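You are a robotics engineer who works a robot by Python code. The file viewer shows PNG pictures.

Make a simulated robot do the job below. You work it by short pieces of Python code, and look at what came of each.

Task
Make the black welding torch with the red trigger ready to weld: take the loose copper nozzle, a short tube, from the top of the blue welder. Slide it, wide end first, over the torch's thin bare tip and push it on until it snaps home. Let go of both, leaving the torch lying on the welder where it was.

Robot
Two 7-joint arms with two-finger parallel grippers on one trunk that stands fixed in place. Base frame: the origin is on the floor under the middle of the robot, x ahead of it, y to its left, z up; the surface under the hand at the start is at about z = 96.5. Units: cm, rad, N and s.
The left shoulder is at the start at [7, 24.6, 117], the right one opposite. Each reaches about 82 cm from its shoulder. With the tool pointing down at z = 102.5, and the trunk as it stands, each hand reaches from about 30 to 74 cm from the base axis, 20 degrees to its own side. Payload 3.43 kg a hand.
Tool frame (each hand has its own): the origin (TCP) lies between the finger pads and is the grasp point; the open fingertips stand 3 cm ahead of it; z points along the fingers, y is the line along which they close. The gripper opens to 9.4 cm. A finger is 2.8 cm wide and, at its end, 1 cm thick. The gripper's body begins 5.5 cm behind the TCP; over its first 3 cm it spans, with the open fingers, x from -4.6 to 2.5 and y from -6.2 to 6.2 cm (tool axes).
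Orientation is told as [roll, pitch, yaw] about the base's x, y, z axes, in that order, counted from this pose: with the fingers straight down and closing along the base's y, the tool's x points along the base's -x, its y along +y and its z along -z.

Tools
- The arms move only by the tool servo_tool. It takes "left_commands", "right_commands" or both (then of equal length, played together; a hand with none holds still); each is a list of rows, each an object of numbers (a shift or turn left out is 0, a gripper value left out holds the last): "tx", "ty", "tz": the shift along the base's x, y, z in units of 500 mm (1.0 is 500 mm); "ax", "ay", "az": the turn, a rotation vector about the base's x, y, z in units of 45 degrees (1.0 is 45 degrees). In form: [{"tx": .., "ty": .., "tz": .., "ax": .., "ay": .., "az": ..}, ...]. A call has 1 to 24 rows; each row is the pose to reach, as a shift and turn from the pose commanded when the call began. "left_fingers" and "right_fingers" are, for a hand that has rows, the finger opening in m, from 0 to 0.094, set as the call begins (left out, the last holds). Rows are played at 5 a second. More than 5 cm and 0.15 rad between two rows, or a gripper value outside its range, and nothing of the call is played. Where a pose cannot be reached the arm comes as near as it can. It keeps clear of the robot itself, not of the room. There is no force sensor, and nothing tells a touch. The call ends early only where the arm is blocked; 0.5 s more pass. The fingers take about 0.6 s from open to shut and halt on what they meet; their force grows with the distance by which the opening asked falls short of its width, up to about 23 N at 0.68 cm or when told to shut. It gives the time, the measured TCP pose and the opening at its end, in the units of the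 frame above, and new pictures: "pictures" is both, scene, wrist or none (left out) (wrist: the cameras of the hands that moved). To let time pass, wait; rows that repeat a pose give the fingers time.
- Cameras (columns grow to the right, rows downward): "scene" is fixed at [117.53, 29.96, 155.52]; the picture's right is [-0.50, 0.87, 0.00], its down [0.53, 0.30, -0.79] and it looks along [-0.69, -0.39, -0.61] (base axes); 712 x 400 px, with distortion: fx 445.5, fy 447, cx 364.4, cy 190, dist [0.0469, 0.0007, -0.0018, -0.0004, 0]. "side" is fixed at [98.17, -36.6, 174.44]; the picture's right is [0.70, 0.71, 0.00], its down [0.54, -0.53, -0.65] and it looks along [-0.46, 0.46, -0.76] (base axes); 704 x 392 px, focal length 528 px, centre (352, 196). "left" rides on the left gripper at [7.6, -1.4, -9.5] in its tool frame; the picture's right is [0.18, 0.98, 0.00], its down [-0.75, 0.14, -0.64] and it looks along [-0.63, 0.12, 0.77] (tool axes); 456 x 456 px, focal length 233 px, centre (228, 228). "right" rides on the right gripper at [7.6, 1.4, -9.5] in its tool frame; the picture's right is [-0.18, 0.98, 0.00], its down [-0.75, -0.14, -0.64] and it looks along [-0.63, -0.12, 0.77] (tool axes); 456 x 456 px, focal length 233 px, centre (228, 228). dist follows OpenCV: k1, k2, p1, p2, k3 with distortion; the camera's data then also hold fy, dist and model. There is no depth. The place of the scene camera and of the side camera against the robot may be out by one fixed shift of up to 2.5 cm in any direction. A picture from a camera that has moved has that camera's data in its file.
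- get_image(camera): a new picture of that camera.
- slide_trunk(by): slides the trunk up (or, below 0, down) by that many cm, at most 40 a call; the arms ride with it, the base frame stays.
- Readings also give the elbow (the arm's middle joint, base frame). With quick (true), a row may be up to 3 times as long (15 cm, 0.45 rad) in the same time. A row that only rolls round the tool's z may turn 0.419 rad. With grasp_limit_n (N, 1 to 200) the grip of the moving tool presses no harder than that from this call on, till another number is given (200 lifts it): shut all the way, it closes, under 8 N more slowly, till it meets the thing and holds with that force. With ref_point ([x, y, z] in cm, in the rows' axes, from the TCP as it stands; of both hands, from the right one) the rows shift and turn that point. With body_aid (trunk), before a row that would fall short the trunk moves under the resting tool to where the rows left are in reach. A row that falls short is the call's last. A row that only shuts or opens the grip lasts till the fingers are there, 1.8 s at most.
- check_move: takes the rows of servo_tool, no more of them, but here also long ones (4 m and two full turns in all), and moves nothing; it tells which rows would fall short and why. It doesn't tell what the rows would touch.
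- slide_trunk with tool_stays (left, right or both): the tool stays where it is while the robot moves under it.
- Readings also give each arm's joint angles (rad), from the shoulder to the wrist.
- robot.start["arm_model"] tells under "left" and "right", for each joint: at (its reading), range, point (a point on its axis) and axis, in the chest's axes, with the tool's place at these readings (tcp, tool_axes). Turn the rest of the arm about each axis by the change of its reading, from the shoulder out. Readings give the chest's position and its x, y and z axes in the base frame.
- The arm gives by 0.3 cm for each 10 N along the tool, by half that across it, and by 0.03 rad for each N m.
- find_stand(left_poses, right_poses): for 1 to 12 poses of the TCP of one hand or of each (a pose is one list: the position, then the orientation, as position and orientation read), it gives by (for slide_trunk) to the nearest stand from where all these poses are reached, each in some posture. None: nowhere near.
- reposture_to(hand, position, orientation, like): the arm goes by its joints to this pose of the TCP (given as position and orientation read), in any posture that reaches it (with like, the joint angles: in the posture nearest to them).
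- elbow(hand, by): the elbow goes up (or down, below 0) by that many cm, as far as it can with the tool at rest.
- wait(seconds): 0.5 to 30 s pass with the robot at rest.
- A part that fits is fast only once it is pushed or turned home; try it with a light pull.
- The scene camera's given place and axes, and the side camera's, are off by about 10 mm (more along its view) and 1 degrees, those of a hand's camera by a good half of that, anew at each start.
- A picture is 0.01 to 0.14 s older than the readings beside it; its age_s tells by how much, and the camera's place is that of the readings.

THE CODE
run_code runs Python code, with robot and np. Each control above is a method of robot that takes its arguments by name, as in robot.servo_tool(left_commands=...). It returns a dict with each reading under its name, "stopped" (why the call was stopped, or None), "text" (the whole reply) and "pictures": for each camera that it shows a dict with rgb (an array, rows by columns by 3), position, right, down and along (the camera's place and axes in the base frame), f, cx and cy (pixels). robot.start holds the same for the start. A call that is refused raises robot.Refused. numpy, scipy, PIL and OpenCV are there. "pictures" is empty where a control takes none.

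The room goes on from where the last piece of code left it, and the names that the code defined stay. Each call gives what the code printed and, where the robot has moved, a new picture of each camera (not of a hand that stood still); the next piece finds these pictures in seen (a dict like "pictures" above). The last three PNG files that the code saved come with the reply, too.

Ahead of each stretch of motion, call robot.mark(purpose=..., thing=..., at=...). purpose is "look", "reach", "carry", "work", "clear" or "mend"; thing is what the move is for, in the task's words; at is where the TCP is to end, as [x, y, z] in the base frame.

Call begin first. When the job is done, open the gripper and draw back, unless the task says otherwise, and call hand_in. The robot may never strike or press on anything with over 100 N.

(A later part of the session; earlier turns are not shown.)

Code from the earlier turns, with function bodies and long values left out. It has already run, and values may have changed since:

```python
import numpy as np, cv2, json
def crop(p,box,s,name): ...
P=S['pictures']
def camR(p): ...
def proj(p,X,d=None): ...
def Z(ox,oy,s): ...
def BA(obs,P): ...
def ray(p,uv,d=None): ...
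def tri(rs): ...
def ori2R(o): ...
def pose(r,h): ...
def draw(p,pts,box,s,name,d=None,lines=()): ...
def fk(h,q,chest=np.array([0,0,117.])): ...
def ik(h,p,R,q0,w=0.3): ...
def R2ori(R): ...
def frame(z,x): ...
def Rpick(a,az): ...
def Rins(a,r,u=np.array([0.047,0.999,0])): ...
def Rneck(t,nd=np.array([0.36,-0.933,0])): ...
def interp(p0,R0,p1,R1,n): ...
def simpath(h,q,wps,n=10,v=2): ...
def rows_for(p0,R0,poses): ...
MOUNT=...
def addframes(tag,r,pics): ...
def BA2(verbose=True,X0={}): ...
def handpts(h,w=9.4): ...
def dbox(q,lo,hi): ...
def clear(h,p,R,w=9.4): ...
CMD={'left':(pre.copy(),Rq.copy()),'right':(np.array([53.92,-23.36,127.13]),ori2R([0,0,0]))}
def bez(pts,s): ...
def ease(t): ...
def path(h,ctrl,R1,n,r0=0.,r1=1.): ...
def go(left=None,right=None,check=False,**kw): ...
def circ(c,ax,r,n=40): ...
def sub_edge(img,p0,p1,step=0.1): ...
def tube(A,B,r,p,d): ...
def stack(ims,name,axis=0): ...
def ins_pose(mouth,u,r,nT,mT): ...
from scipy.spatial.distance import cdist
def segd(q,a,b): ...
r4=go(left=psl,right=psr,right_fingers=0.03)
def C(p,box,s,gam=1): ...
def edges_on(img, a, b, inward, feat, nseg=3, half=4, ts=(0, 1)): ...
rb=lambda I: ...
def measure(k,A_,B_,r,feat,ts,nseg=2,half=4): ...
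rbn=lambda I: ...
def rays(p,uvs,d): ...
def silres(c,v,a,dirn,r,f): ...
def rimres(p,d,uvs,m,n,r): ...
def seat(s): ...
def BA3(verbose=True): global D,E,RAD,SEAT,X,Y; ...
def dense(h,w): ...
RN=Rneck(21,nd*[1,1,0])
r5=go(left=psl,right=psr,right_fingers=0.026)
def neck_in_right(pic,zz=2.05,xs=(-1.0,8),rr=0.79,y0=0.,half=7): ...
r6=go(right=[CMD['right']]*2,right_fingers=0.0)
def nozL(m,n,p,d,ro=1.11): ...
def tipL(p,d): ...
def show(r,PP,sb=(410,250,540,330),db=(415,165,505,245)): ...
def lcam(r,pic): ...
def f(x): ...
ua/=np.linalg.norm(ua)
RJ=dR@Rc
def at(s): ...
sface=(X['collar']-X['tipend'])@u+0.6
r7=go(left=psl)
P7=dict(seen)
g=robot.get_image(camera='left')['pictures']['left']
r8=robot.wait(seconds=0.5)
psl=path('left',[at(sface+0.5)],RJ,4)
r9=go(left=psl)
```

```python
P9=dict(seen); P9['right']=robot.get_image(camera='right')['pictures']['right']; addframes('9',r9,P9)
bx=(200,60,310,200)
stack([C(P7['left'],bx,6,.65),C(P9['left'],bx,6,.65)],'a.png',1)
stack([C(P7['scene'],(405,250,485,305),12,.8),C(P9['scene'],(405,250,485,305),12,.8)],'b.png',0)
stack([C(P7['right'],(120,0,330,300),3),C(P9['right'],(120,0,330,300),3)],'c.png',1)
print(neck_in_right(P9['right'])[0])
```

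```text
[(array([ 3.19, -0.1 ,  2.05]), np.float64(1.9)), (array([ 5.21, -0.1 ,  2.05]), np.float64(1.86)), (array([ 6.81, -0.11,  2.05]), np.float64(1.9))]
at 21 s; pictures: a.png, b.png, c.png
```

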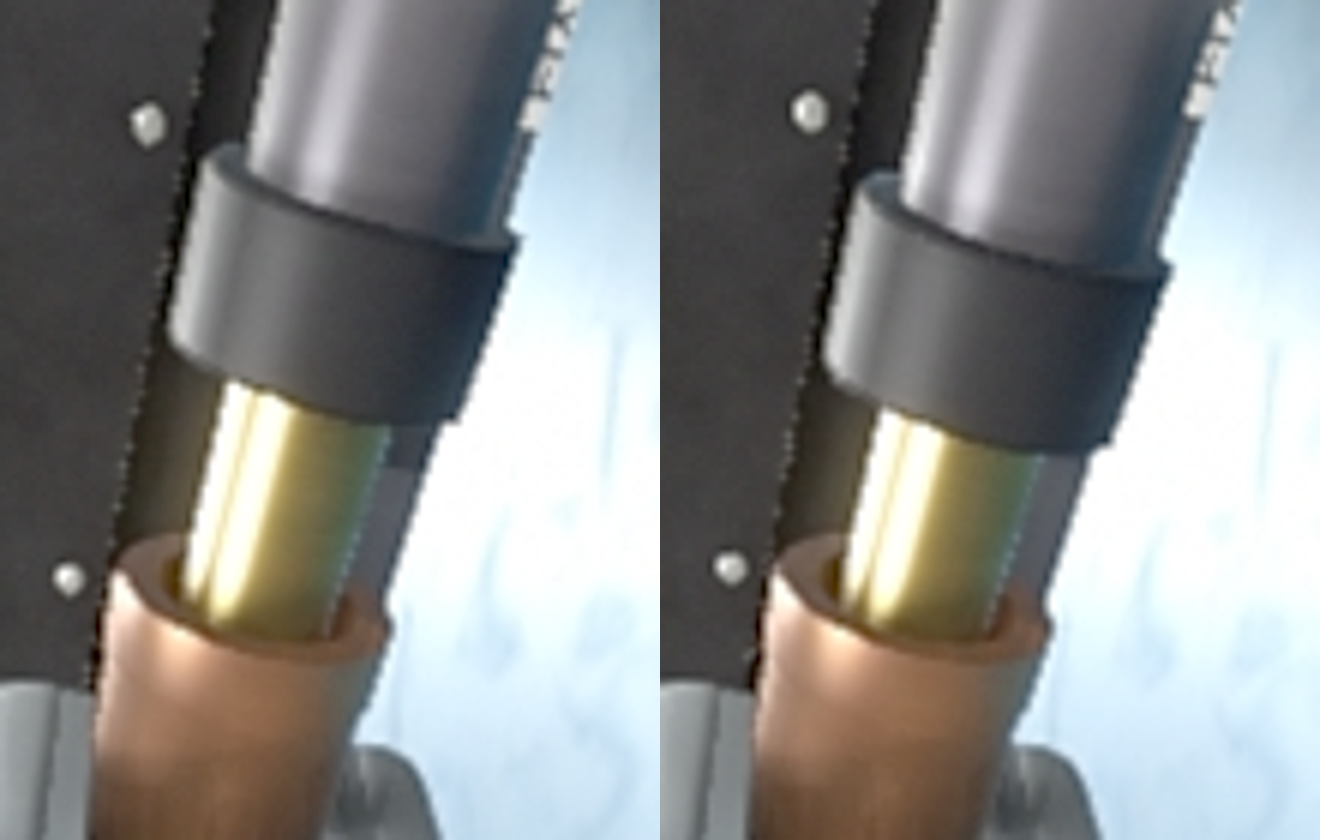

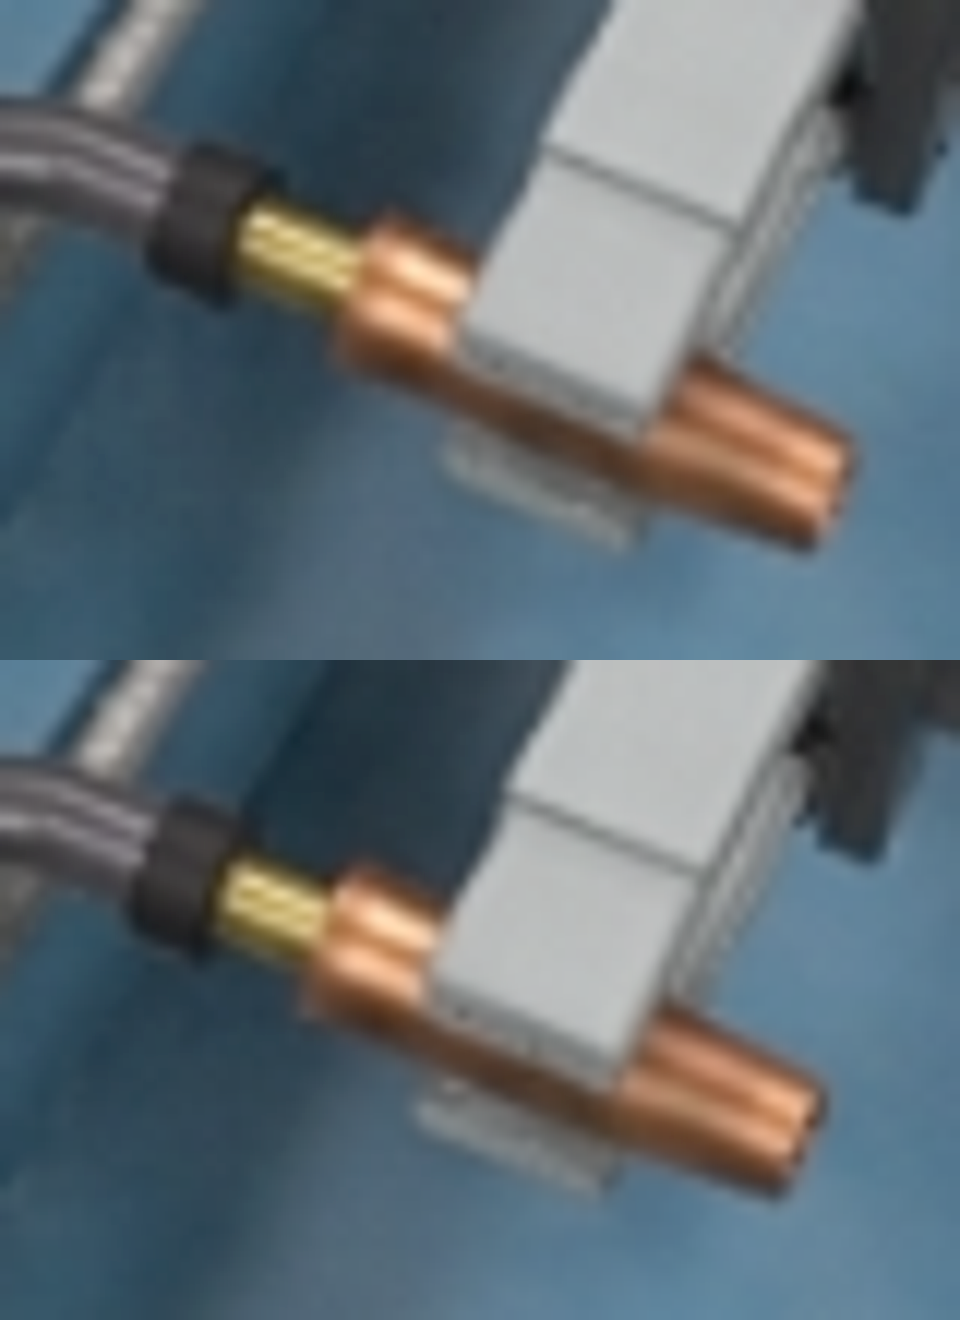

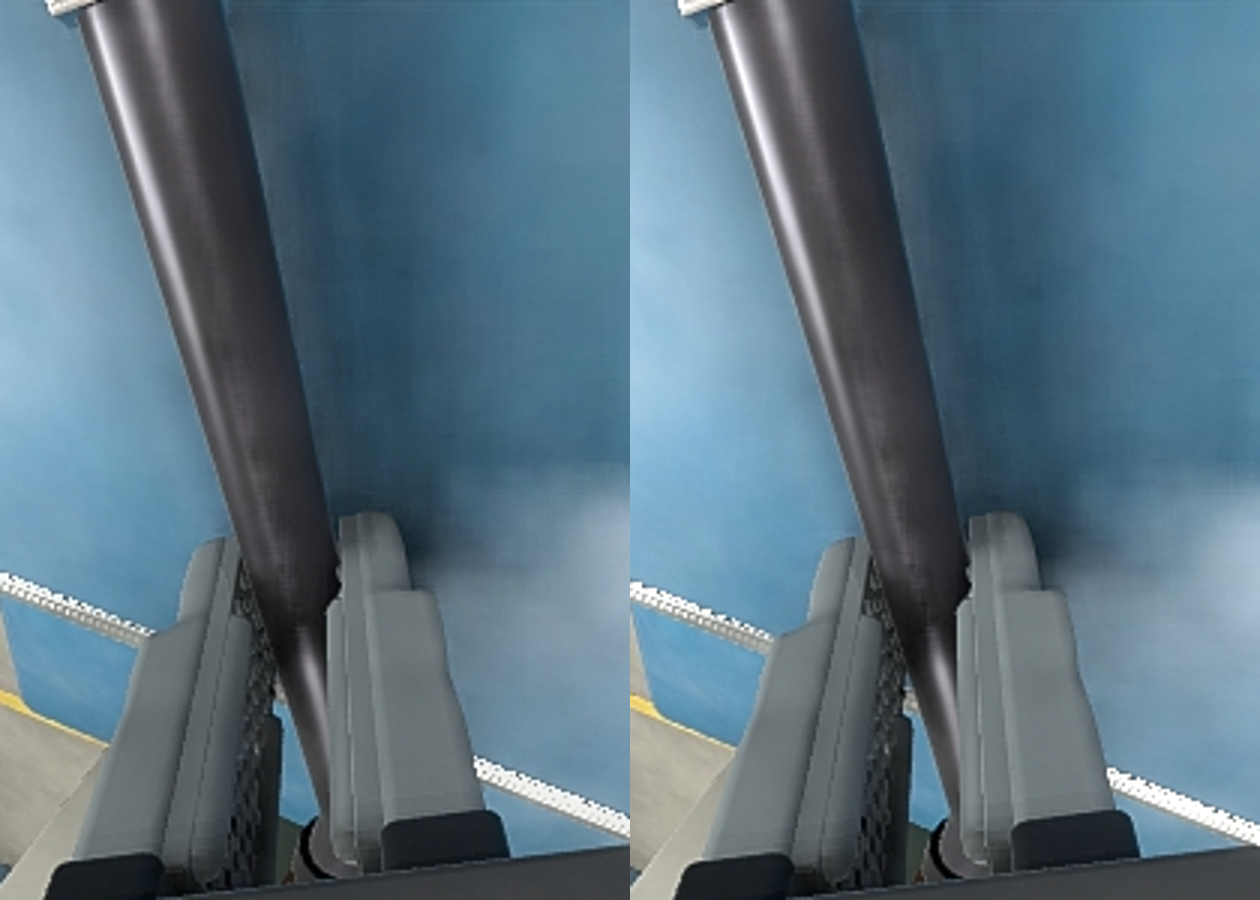

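```python
pN0=CMD['right'][0].copy()
psl=path('left',[at(sface-0.7)],RJ,7); psr=path('right',[pN0+0.45*ua],RN,7)
robot.mark(purpose='work',thing='push the copper nozzle home',at=psl[-1][0].tolist())
r10=go(left=psl,right=psr,pictures='both')
P10=r10['pictures']
stack([C(P9['left'],bx,6,.65),C(P10['left'],bx,6,.65)],'a.png',1)
stack([C(P9['scene'],(405,250,485,305),10,.8),C(P10['scene'],(405,250,485,305),10,.8)],'b.png',0)
```

```text
left [65.12 16.98 98.45] err [0.19 0.51 0.04] [ 0.0007 -0.0041  0.0198] w 2.05 [1.843, 0.628, 0.794, 1.829, -0.414, 1.241, 0.307] [31.72, 39.92, 121.89]
right [ 68.19   4.96 100.16] err [-0.05 -0.67  0.01] [-0.0117  0.0025 -0.0025] w 1.66 [1.756, -0.197, 1.04, 0.583, 1.656, 1.29, 1.567] [34.79, -16.69, 120.8]
stopped None t 22.9 chest [-0.15, -0.06, 117.37]
at 23 s; pictures: scene, left, side, a.png, b.png
```

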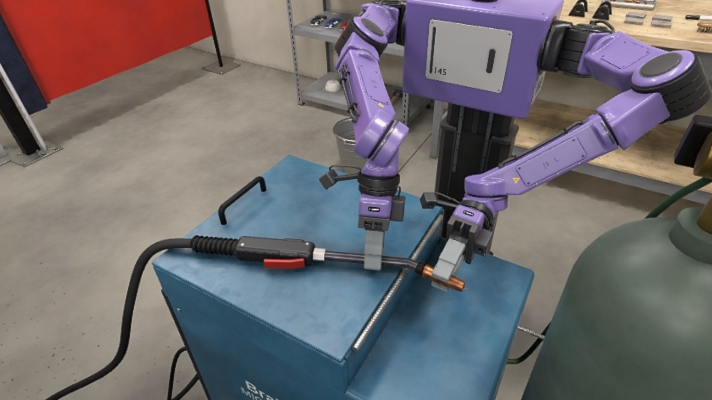

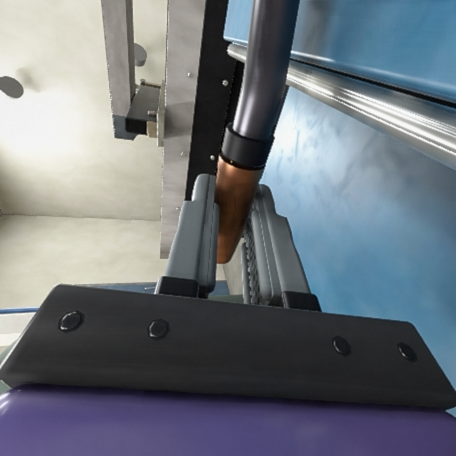

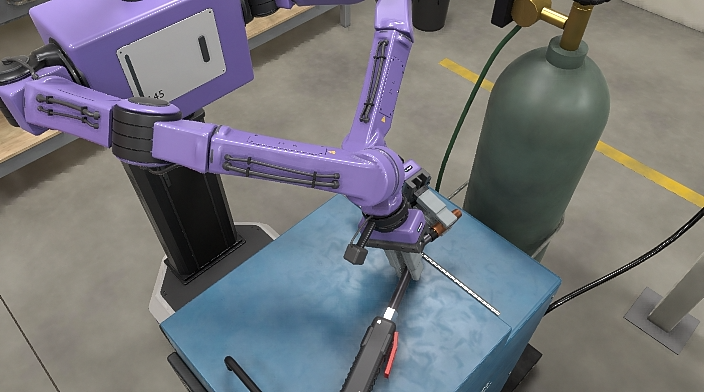

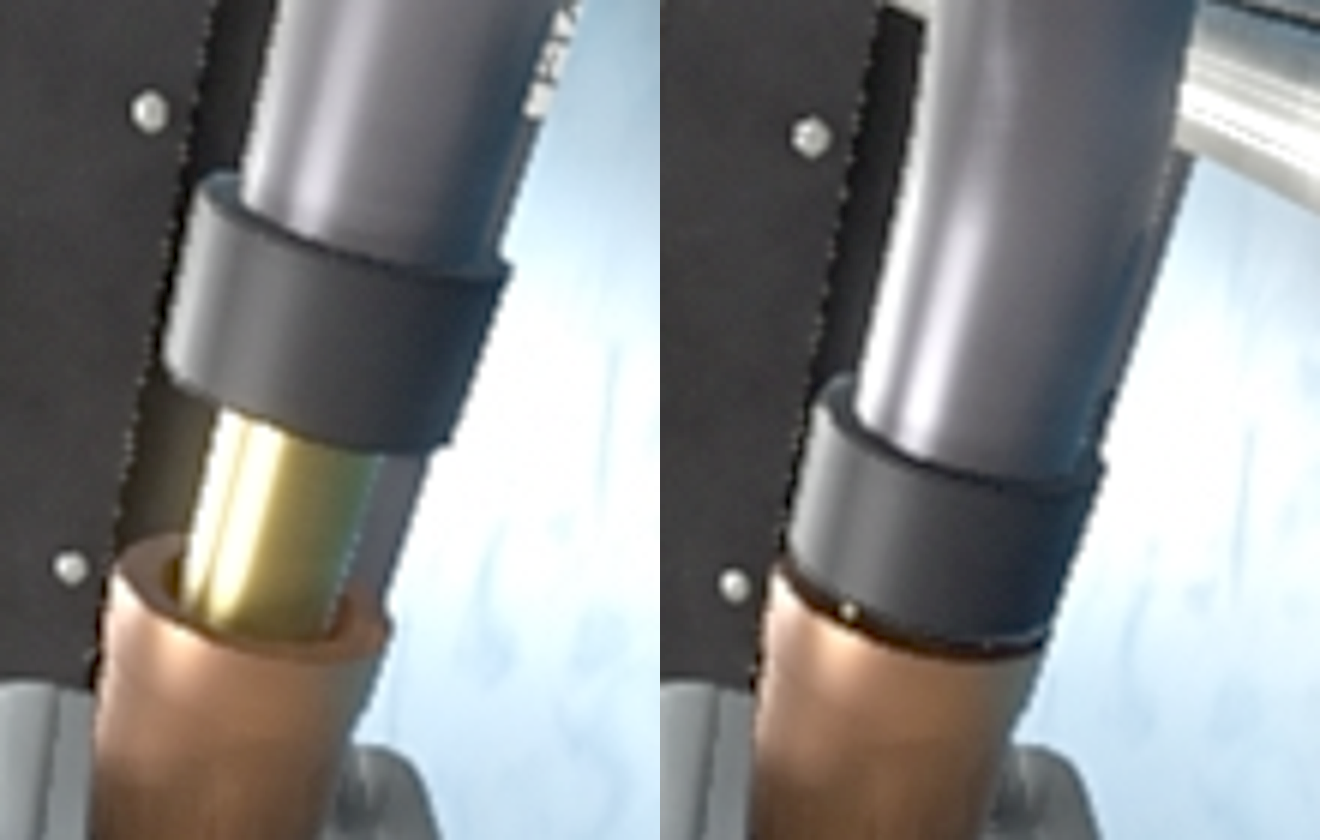

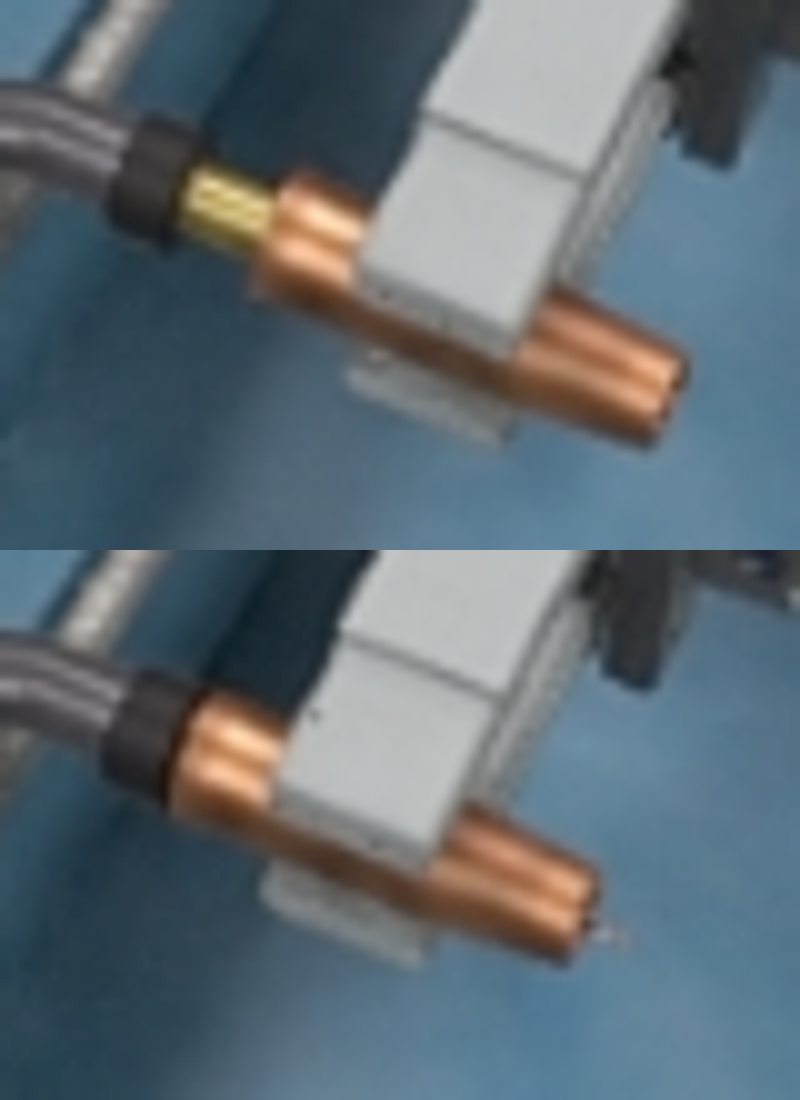

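```python
psl=path('left',[at(sface-1.3)],RJ,5); psr=path('right',[pN0+0.85*ua],RN,5)
robot.mark(purpose='work',thing='push the copper nozzle home',at=psl[-1][0].tolist())
r11=go(left=psl,right=psr,pictures='both')
P11=r11['pictures']; bx2=(200,110,290,220)
stack([C(P10['left'],bx2,8,.65),C(P11['left'],bx2,8,.65)],'a.png',1)
stack([C(P10['scene'],(405,250,485,305),10,.8),C(P11['scene'],(405,250,485,305),10,.8)],'b.png',0)
stack([C(P9['right'],(120,0,330,300),3),C(P11['right'],(120,0,330,300),3)],'c.png',1)
```

```text
left [65.15 16.7  98.53] err [0.25 0.83 0.13] [ 0.0036 -0.0052  0.0228] w 2.05 [1.843, 0.613, 0.796, 1.827, -0.408, 1.255, 0.3] [31.41, 39.52, 121.94]
right [ 68.33   5.14 100.11] err [ 0.07 -0.89 -0.05] [-0.018   0.0022 -0.0015] w 1.66 [1.749, -0.218, 1.037, 0.552, 1.653, 1.302, 1.555] [34.54, -16.06, 120.49]
stopped None t 24.4 chest [-0.17, -0.05, 117.37]
at 24 s; pictures: scene, left, side, a.png, b.png, c.png
```

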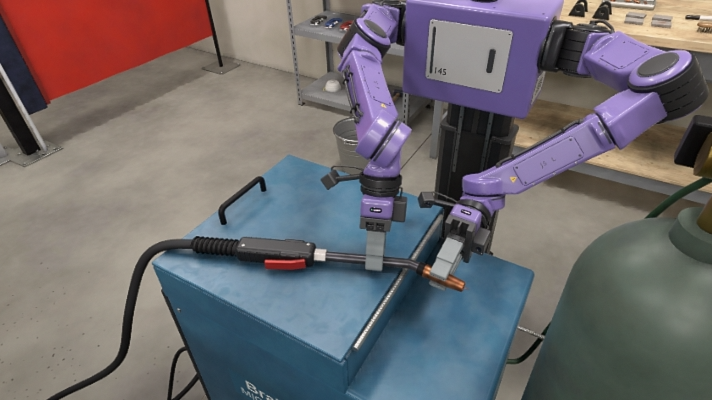

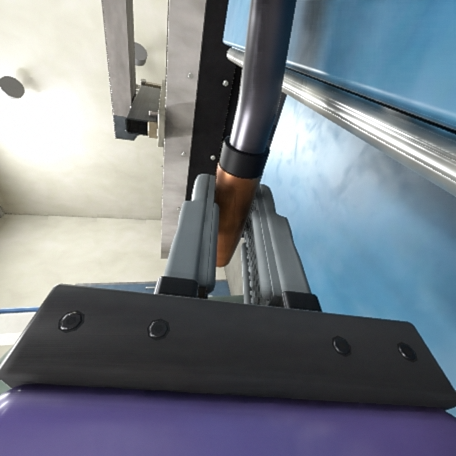

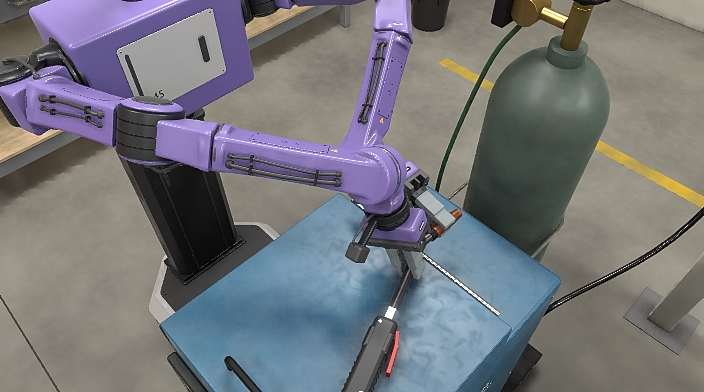

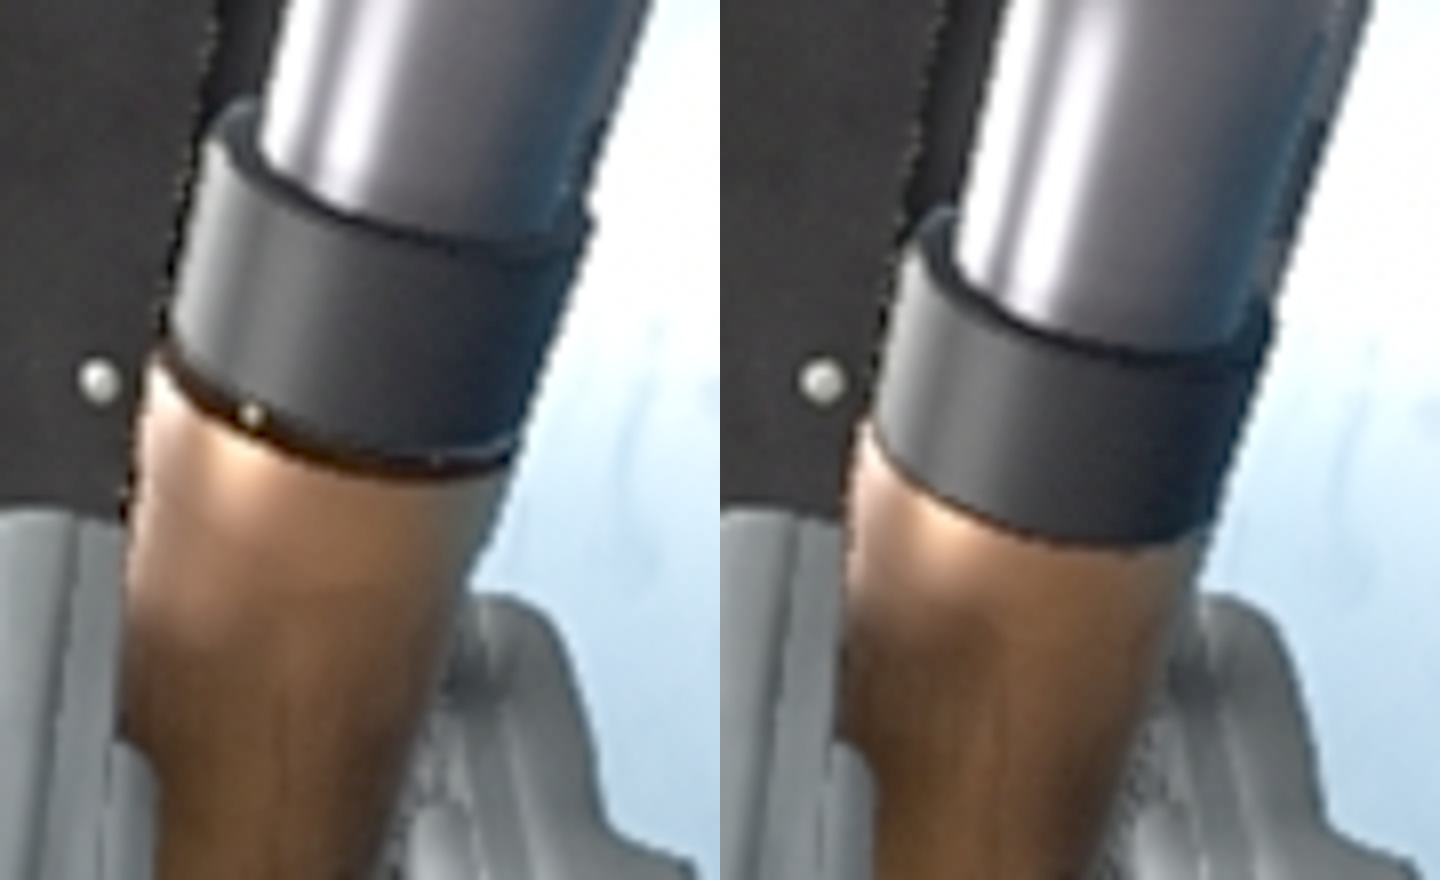

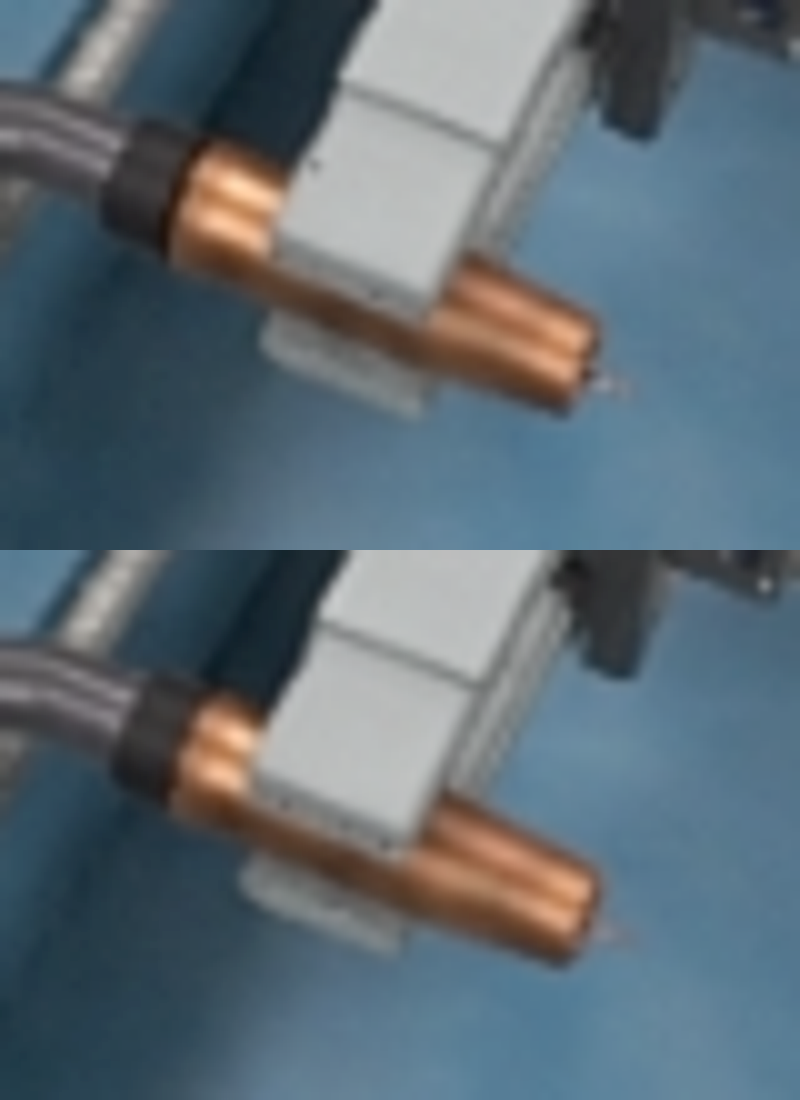

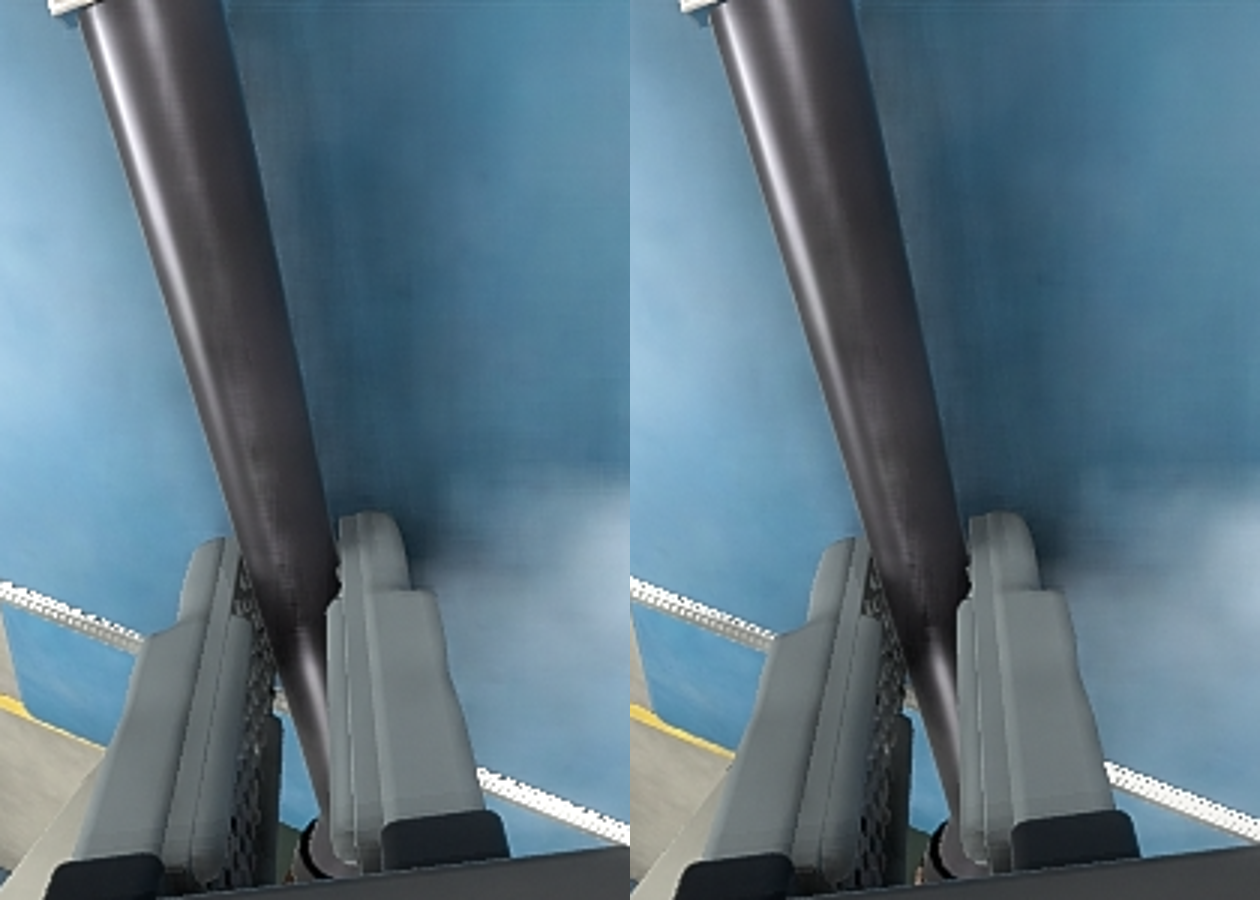

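```python
psl=path('left',[at(sface-0.12)],RJ,5); psr=path('right',[pN0-0.15*ua],RN,5)
robot.mark(purpose='work',thing='light pull on the copper nozzle to try it',at=psl[-1][0].tolist())
r12=go(left=psl,right=psr,pictures='both')
P12=r12['pictures']
stack([C(P11['left'],bx2,8,.65),C(P12['left'],bx2,8,.65)],'a.png',1)
stack([C(P11['scene'],(405,250,485,305),10,.8),C(P12['scene'],(405,250,485,305),10,.8)],'b.png',0)
```

```text
left [65.   16.67 98.53] err [ 0.04 -0.38  0.11] [-0.0013 -0.003  -0.0062] w 2.05 [1.847, 0.634, 0.792, 1.838, -0.424, 1.218, 0.319] [31.08, 40.39, 121.97]
right [ 68.19   5.2  100.18] err [-0.02  0.17  0.03] [-0.0065 -0.0052  0.0045] w 1.66 [1.766, -0.183, 1.044, 0.62, 1.651, 1.265, 1.593] [35.08, -16.8, 121.1]
stopped None t 25.8 chest [0.11, -0.15, 117.3]
at 26 s; pictures: scene, side, a.png, b.png
```

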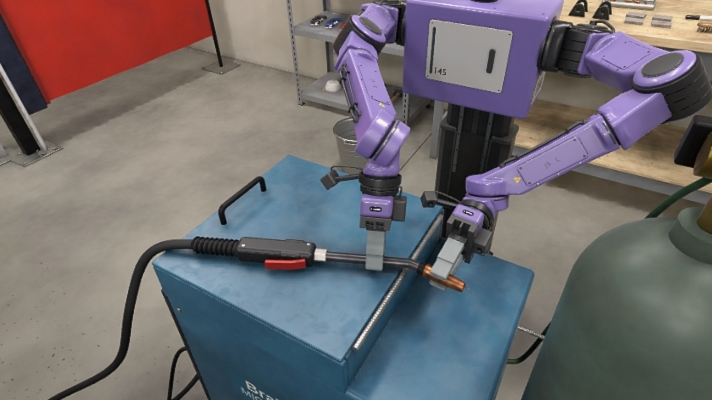

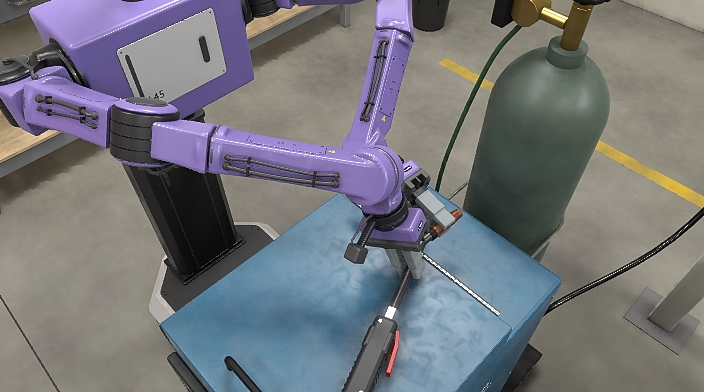

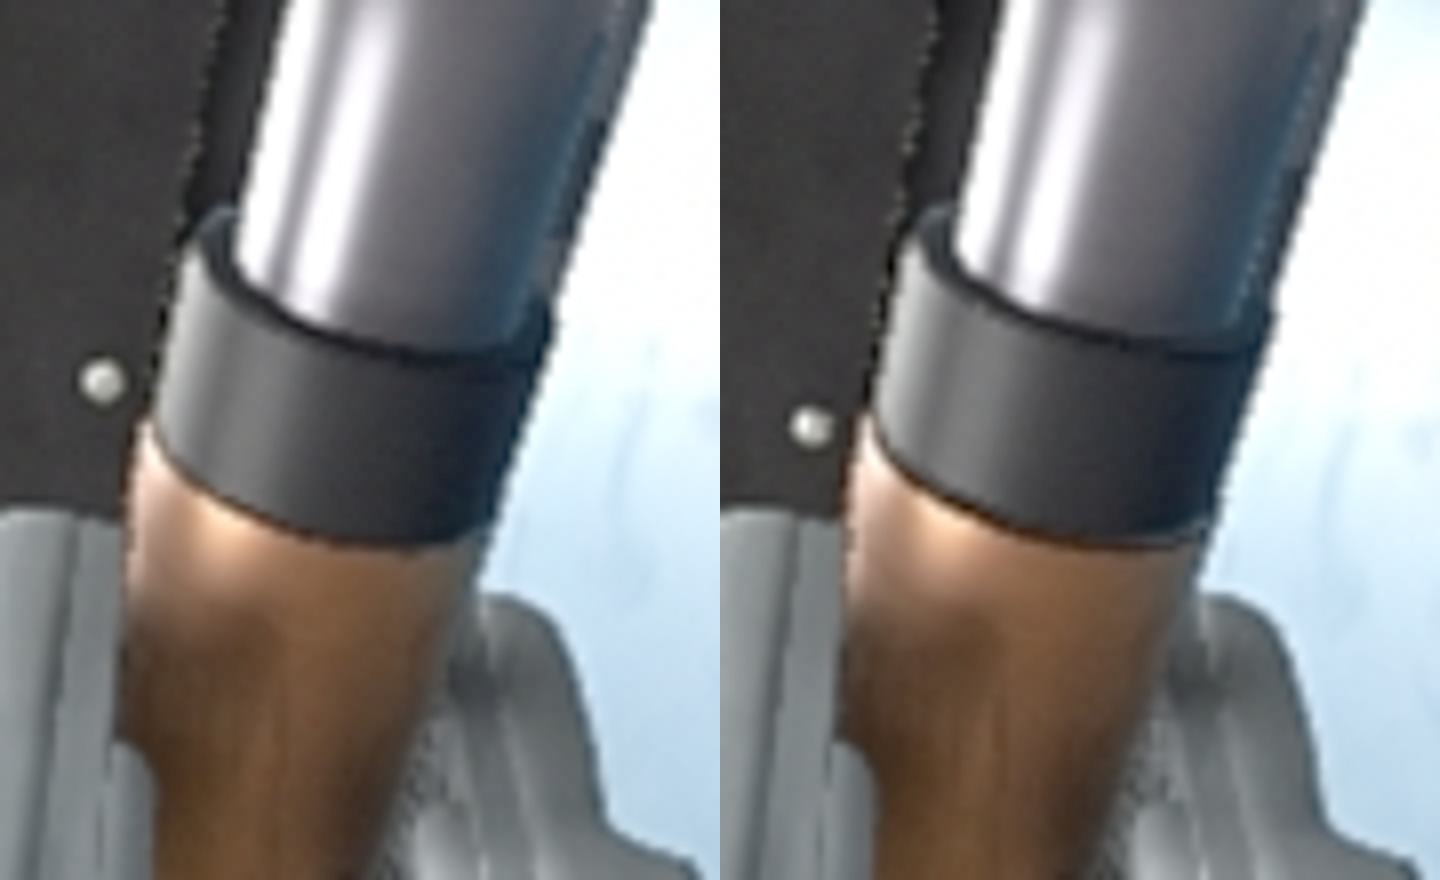

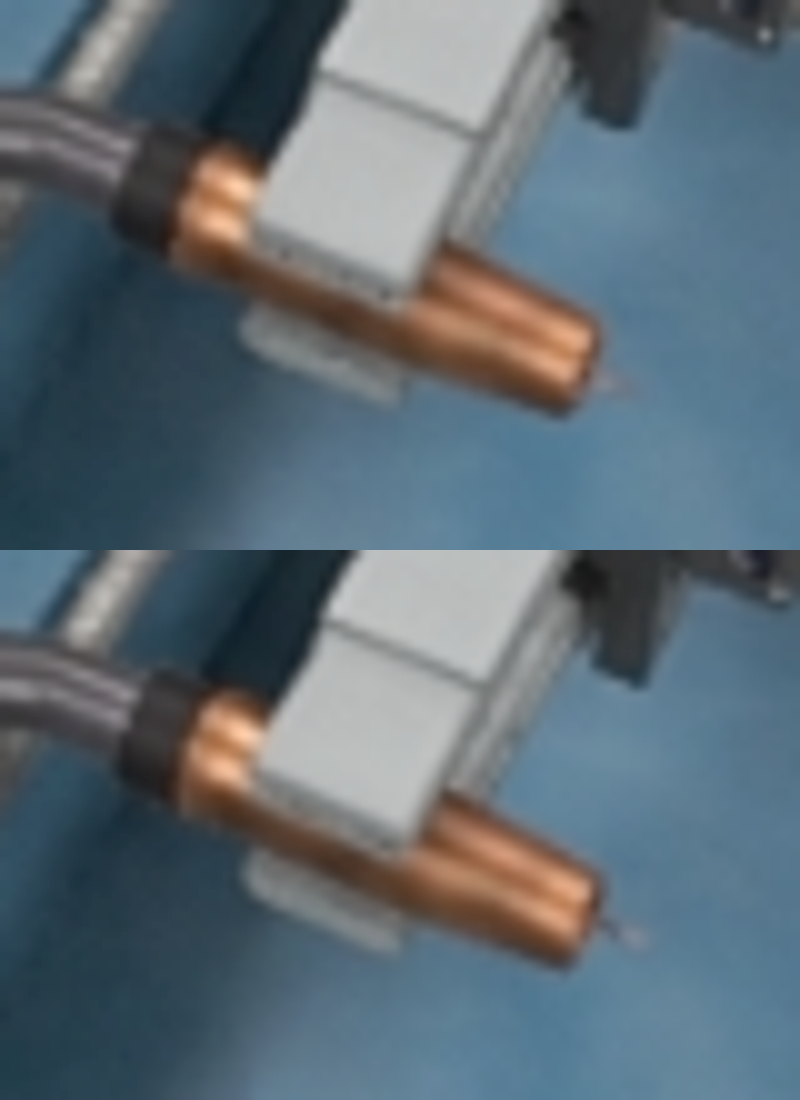

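```python
pl0,Rl0=CMD['left']; pr0,Rr0=CMD['right']
endL=pl0-9*Rl0[:,2]+np.array([0,3,7.]); endR=pr0-12*Rr0[:,2]+np.array([-1.5,-6,1.])
robot.mark(purpose='clear',thing='let go of the nozzle and the torch',at=endL.tolist())
r13=go(left=[CMD['left']],right=[CMD['right']],left_fingers=0.05,right_fingers=0.028)
if r13['left_gripper_width']>3.5 and r13['right_gripper_width']>2.4:
    psl=path('left',[pl0-3.5*Rl0[:,2]],Rl0,4); psr=path('right',[pr0-3.5*Rr0[:,2]],Rr0,4)
    r14=go(left=psl,right=psr)
    psl=path('left',[pl0-7*Rl0[:,2]+[0,0.5,1],endL],Rl0,7); psr=path('right',[pr0-8*Rr0[:,2],endR],Rr0,7)
    print(min(cdist(a[0]+dense('left',9.4)@a[1].T,b[0]+dense('right',9.4)@b[1].T).min() for a,b in zip(psl,psr)),[clear('left',*a,9.4) for a in psl[:2]],clear('right',*psr[0],9.4))
    r15=go(left=psl,right=psr,left_fingers=0.08,right_fingers=0.08)
```

```text
left [64.95 17.07 98.34] err [-0.01  0.02 -0.08] [-0.0023 -0.001   0.0028] w 5.06 [1.845, 0.637, 0.789, 1.836, -0.426, 1.222, 0.319] [31.09, 40.19, 122.06]
right [ 68.24   5.12 100.14] err [ 0.03  0.09 -0.01] [ 0.0033 -0.0057 -0.0015] w 2.68 [1.772, -0.168, 1.047, 0.642, 1.653, 1.257, 1.611] [35.19, -17.44, 121.39]
stopped None t 27.1 chest [0.02, -0.01, 117.18]
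left [61.57 17.2  99.  ] err [ 0.04  0.01 -0.08] [-0.0023 -0.001   0.0028] w 5.06 [1.897, 0.689, 0.754, 1.979, -0.464, 1.318, 0.279] [30.28, 41.34, 122.65]
right [ 66.94   4.68 103.25] err [-0.1   0.1  -0.16] [ 0.0035 -0.0035 -0.0035] w 2.76 [1.866, -0.099, 1.061, 0.787, 1.649, 1.279, 1.662] [34.5, -19.32, 124.27]
stopped None t 28.3 chest [0.0, -0.03, 117.18]
7.829662961118131 ['welder 4.3 nozzle 7.6 bottle 14.7', 'welder 4.5 nozzle 8.3 bottle 14.9'] welder 3.2 nozzle 6.1 bottle 25.7
left [ 56.17  20.36 106.99] err [ 0.04 -0.04 -0.14] [-0.0022  0.001   0.0027] w 8.01 [2.194, 0.97, 0.705, 2.295, -0.33, 1.283, 0.087] [22.78, 47.57, 125.52]
right [ 62.71  -2.31 112.2 ] err [ 0.01  0.21 -0.15] [ 0.0035 -0.0035 -0.0035] w 8.04 [2.159, 0.202, 1.054, 1.22, 1.689, 1.337, 1.702] [31.57, -28.08, 131.65]
stopped None t 30.4 chest [-0.02, 0.1, 116.91]
at 30 s; pictures: scene, right, left, side
```

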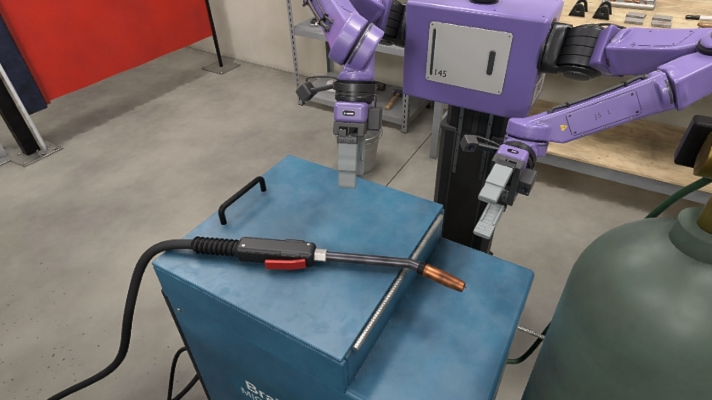

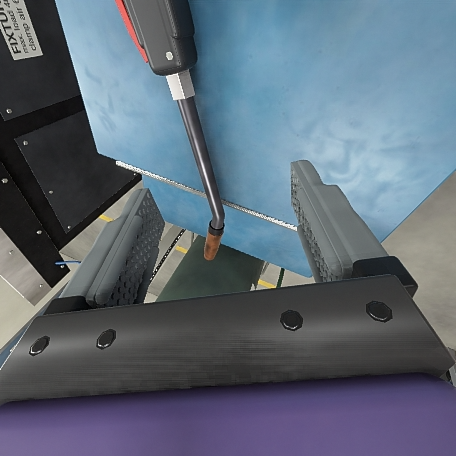

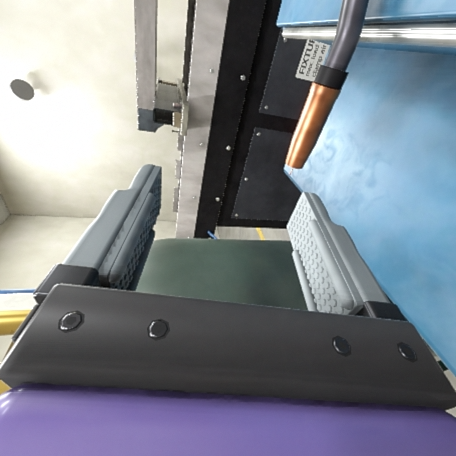

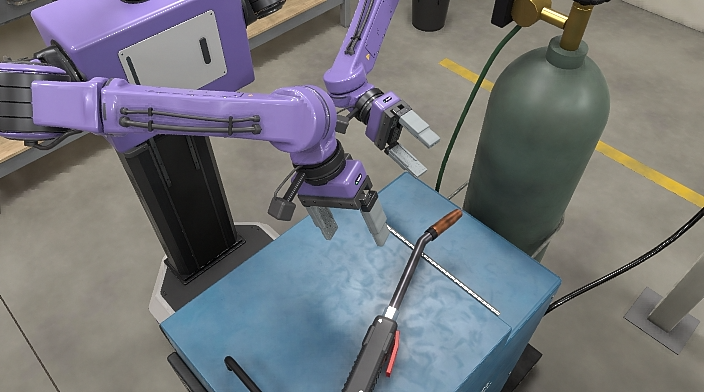

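```python
PE=dict(seen)
stack([C(P['scene'],(180,220,490,305),4),C(PE['scene'],(180,220,490,305),4)],'a.png',0)
stack([C(PE['left'],(270,40,370,190),6,.75),C(PE['side'],(405,195,480,260),10)],'b.png',1)
```

```text
at 30 s; pictures: a.png, b.png
```

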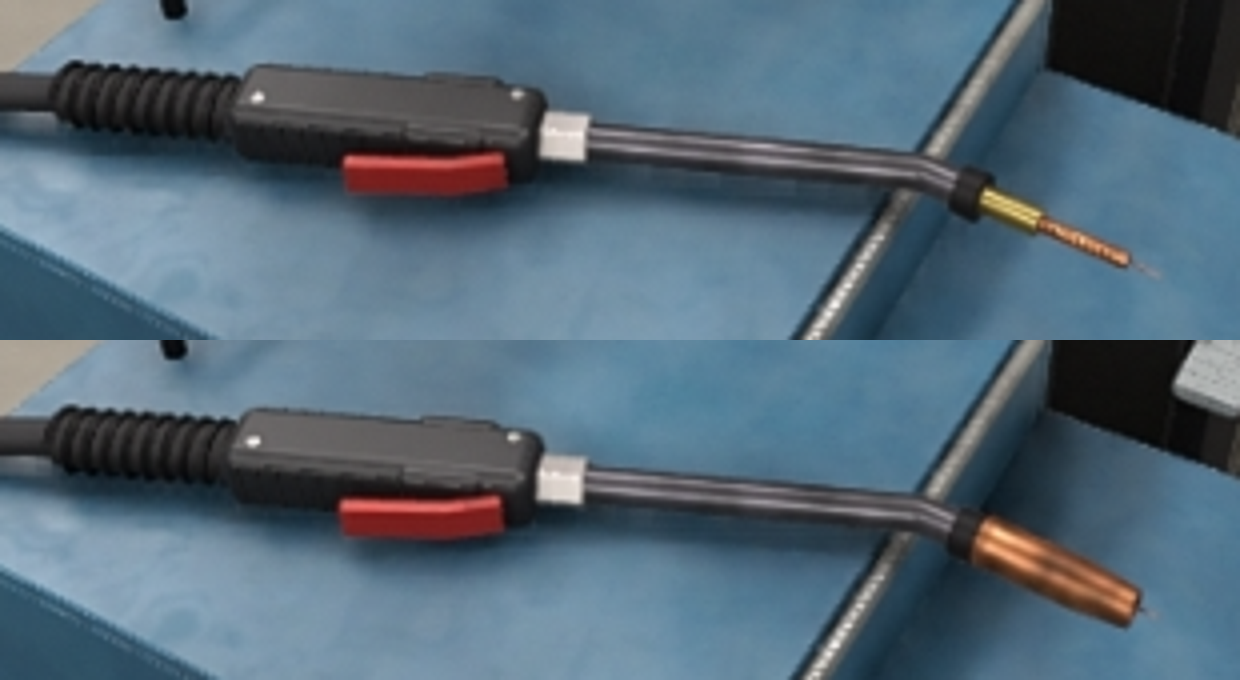

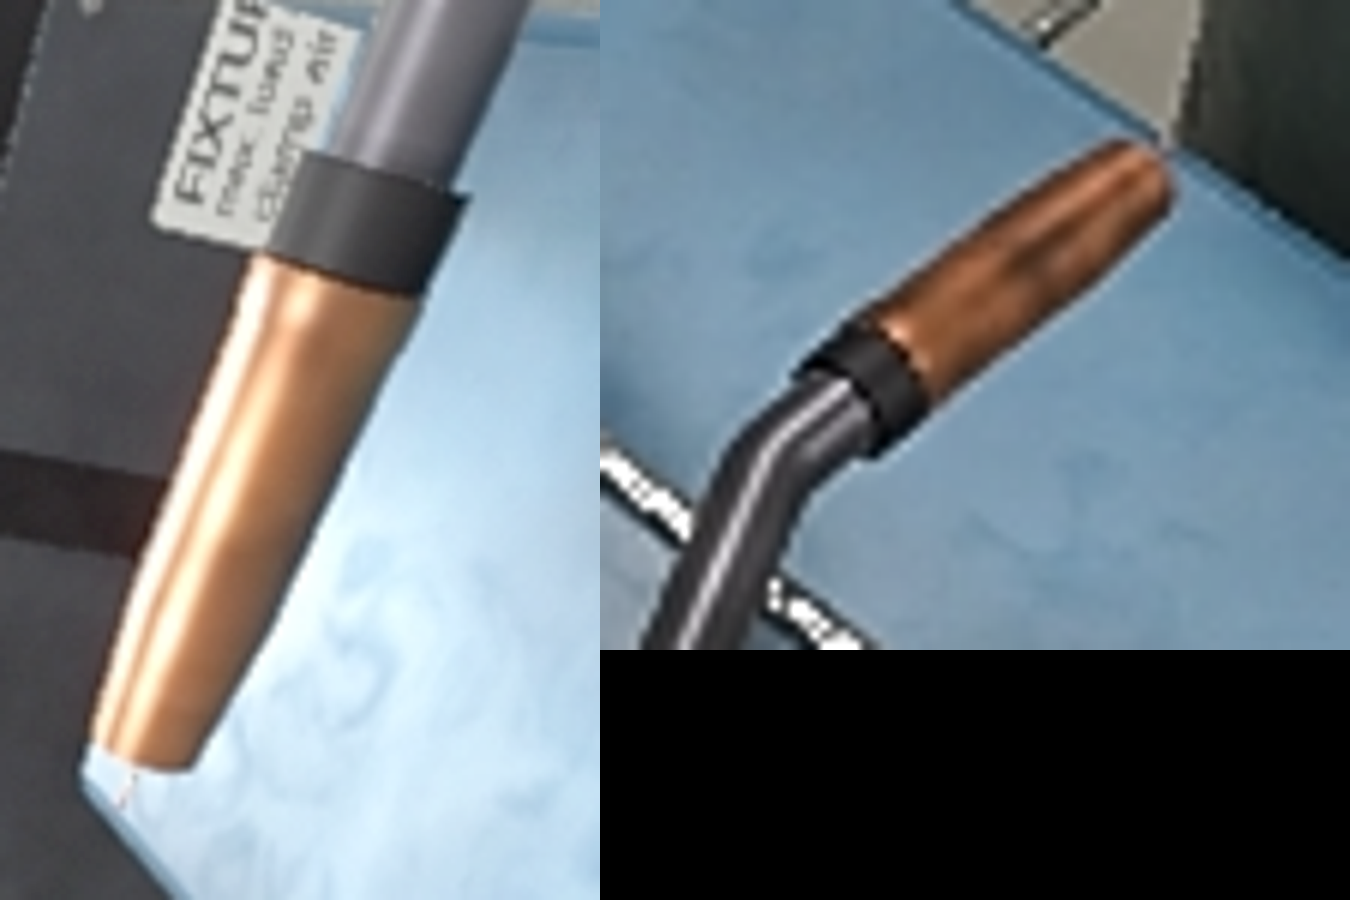

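Request:
hand_in()

```text
Handed in.
```

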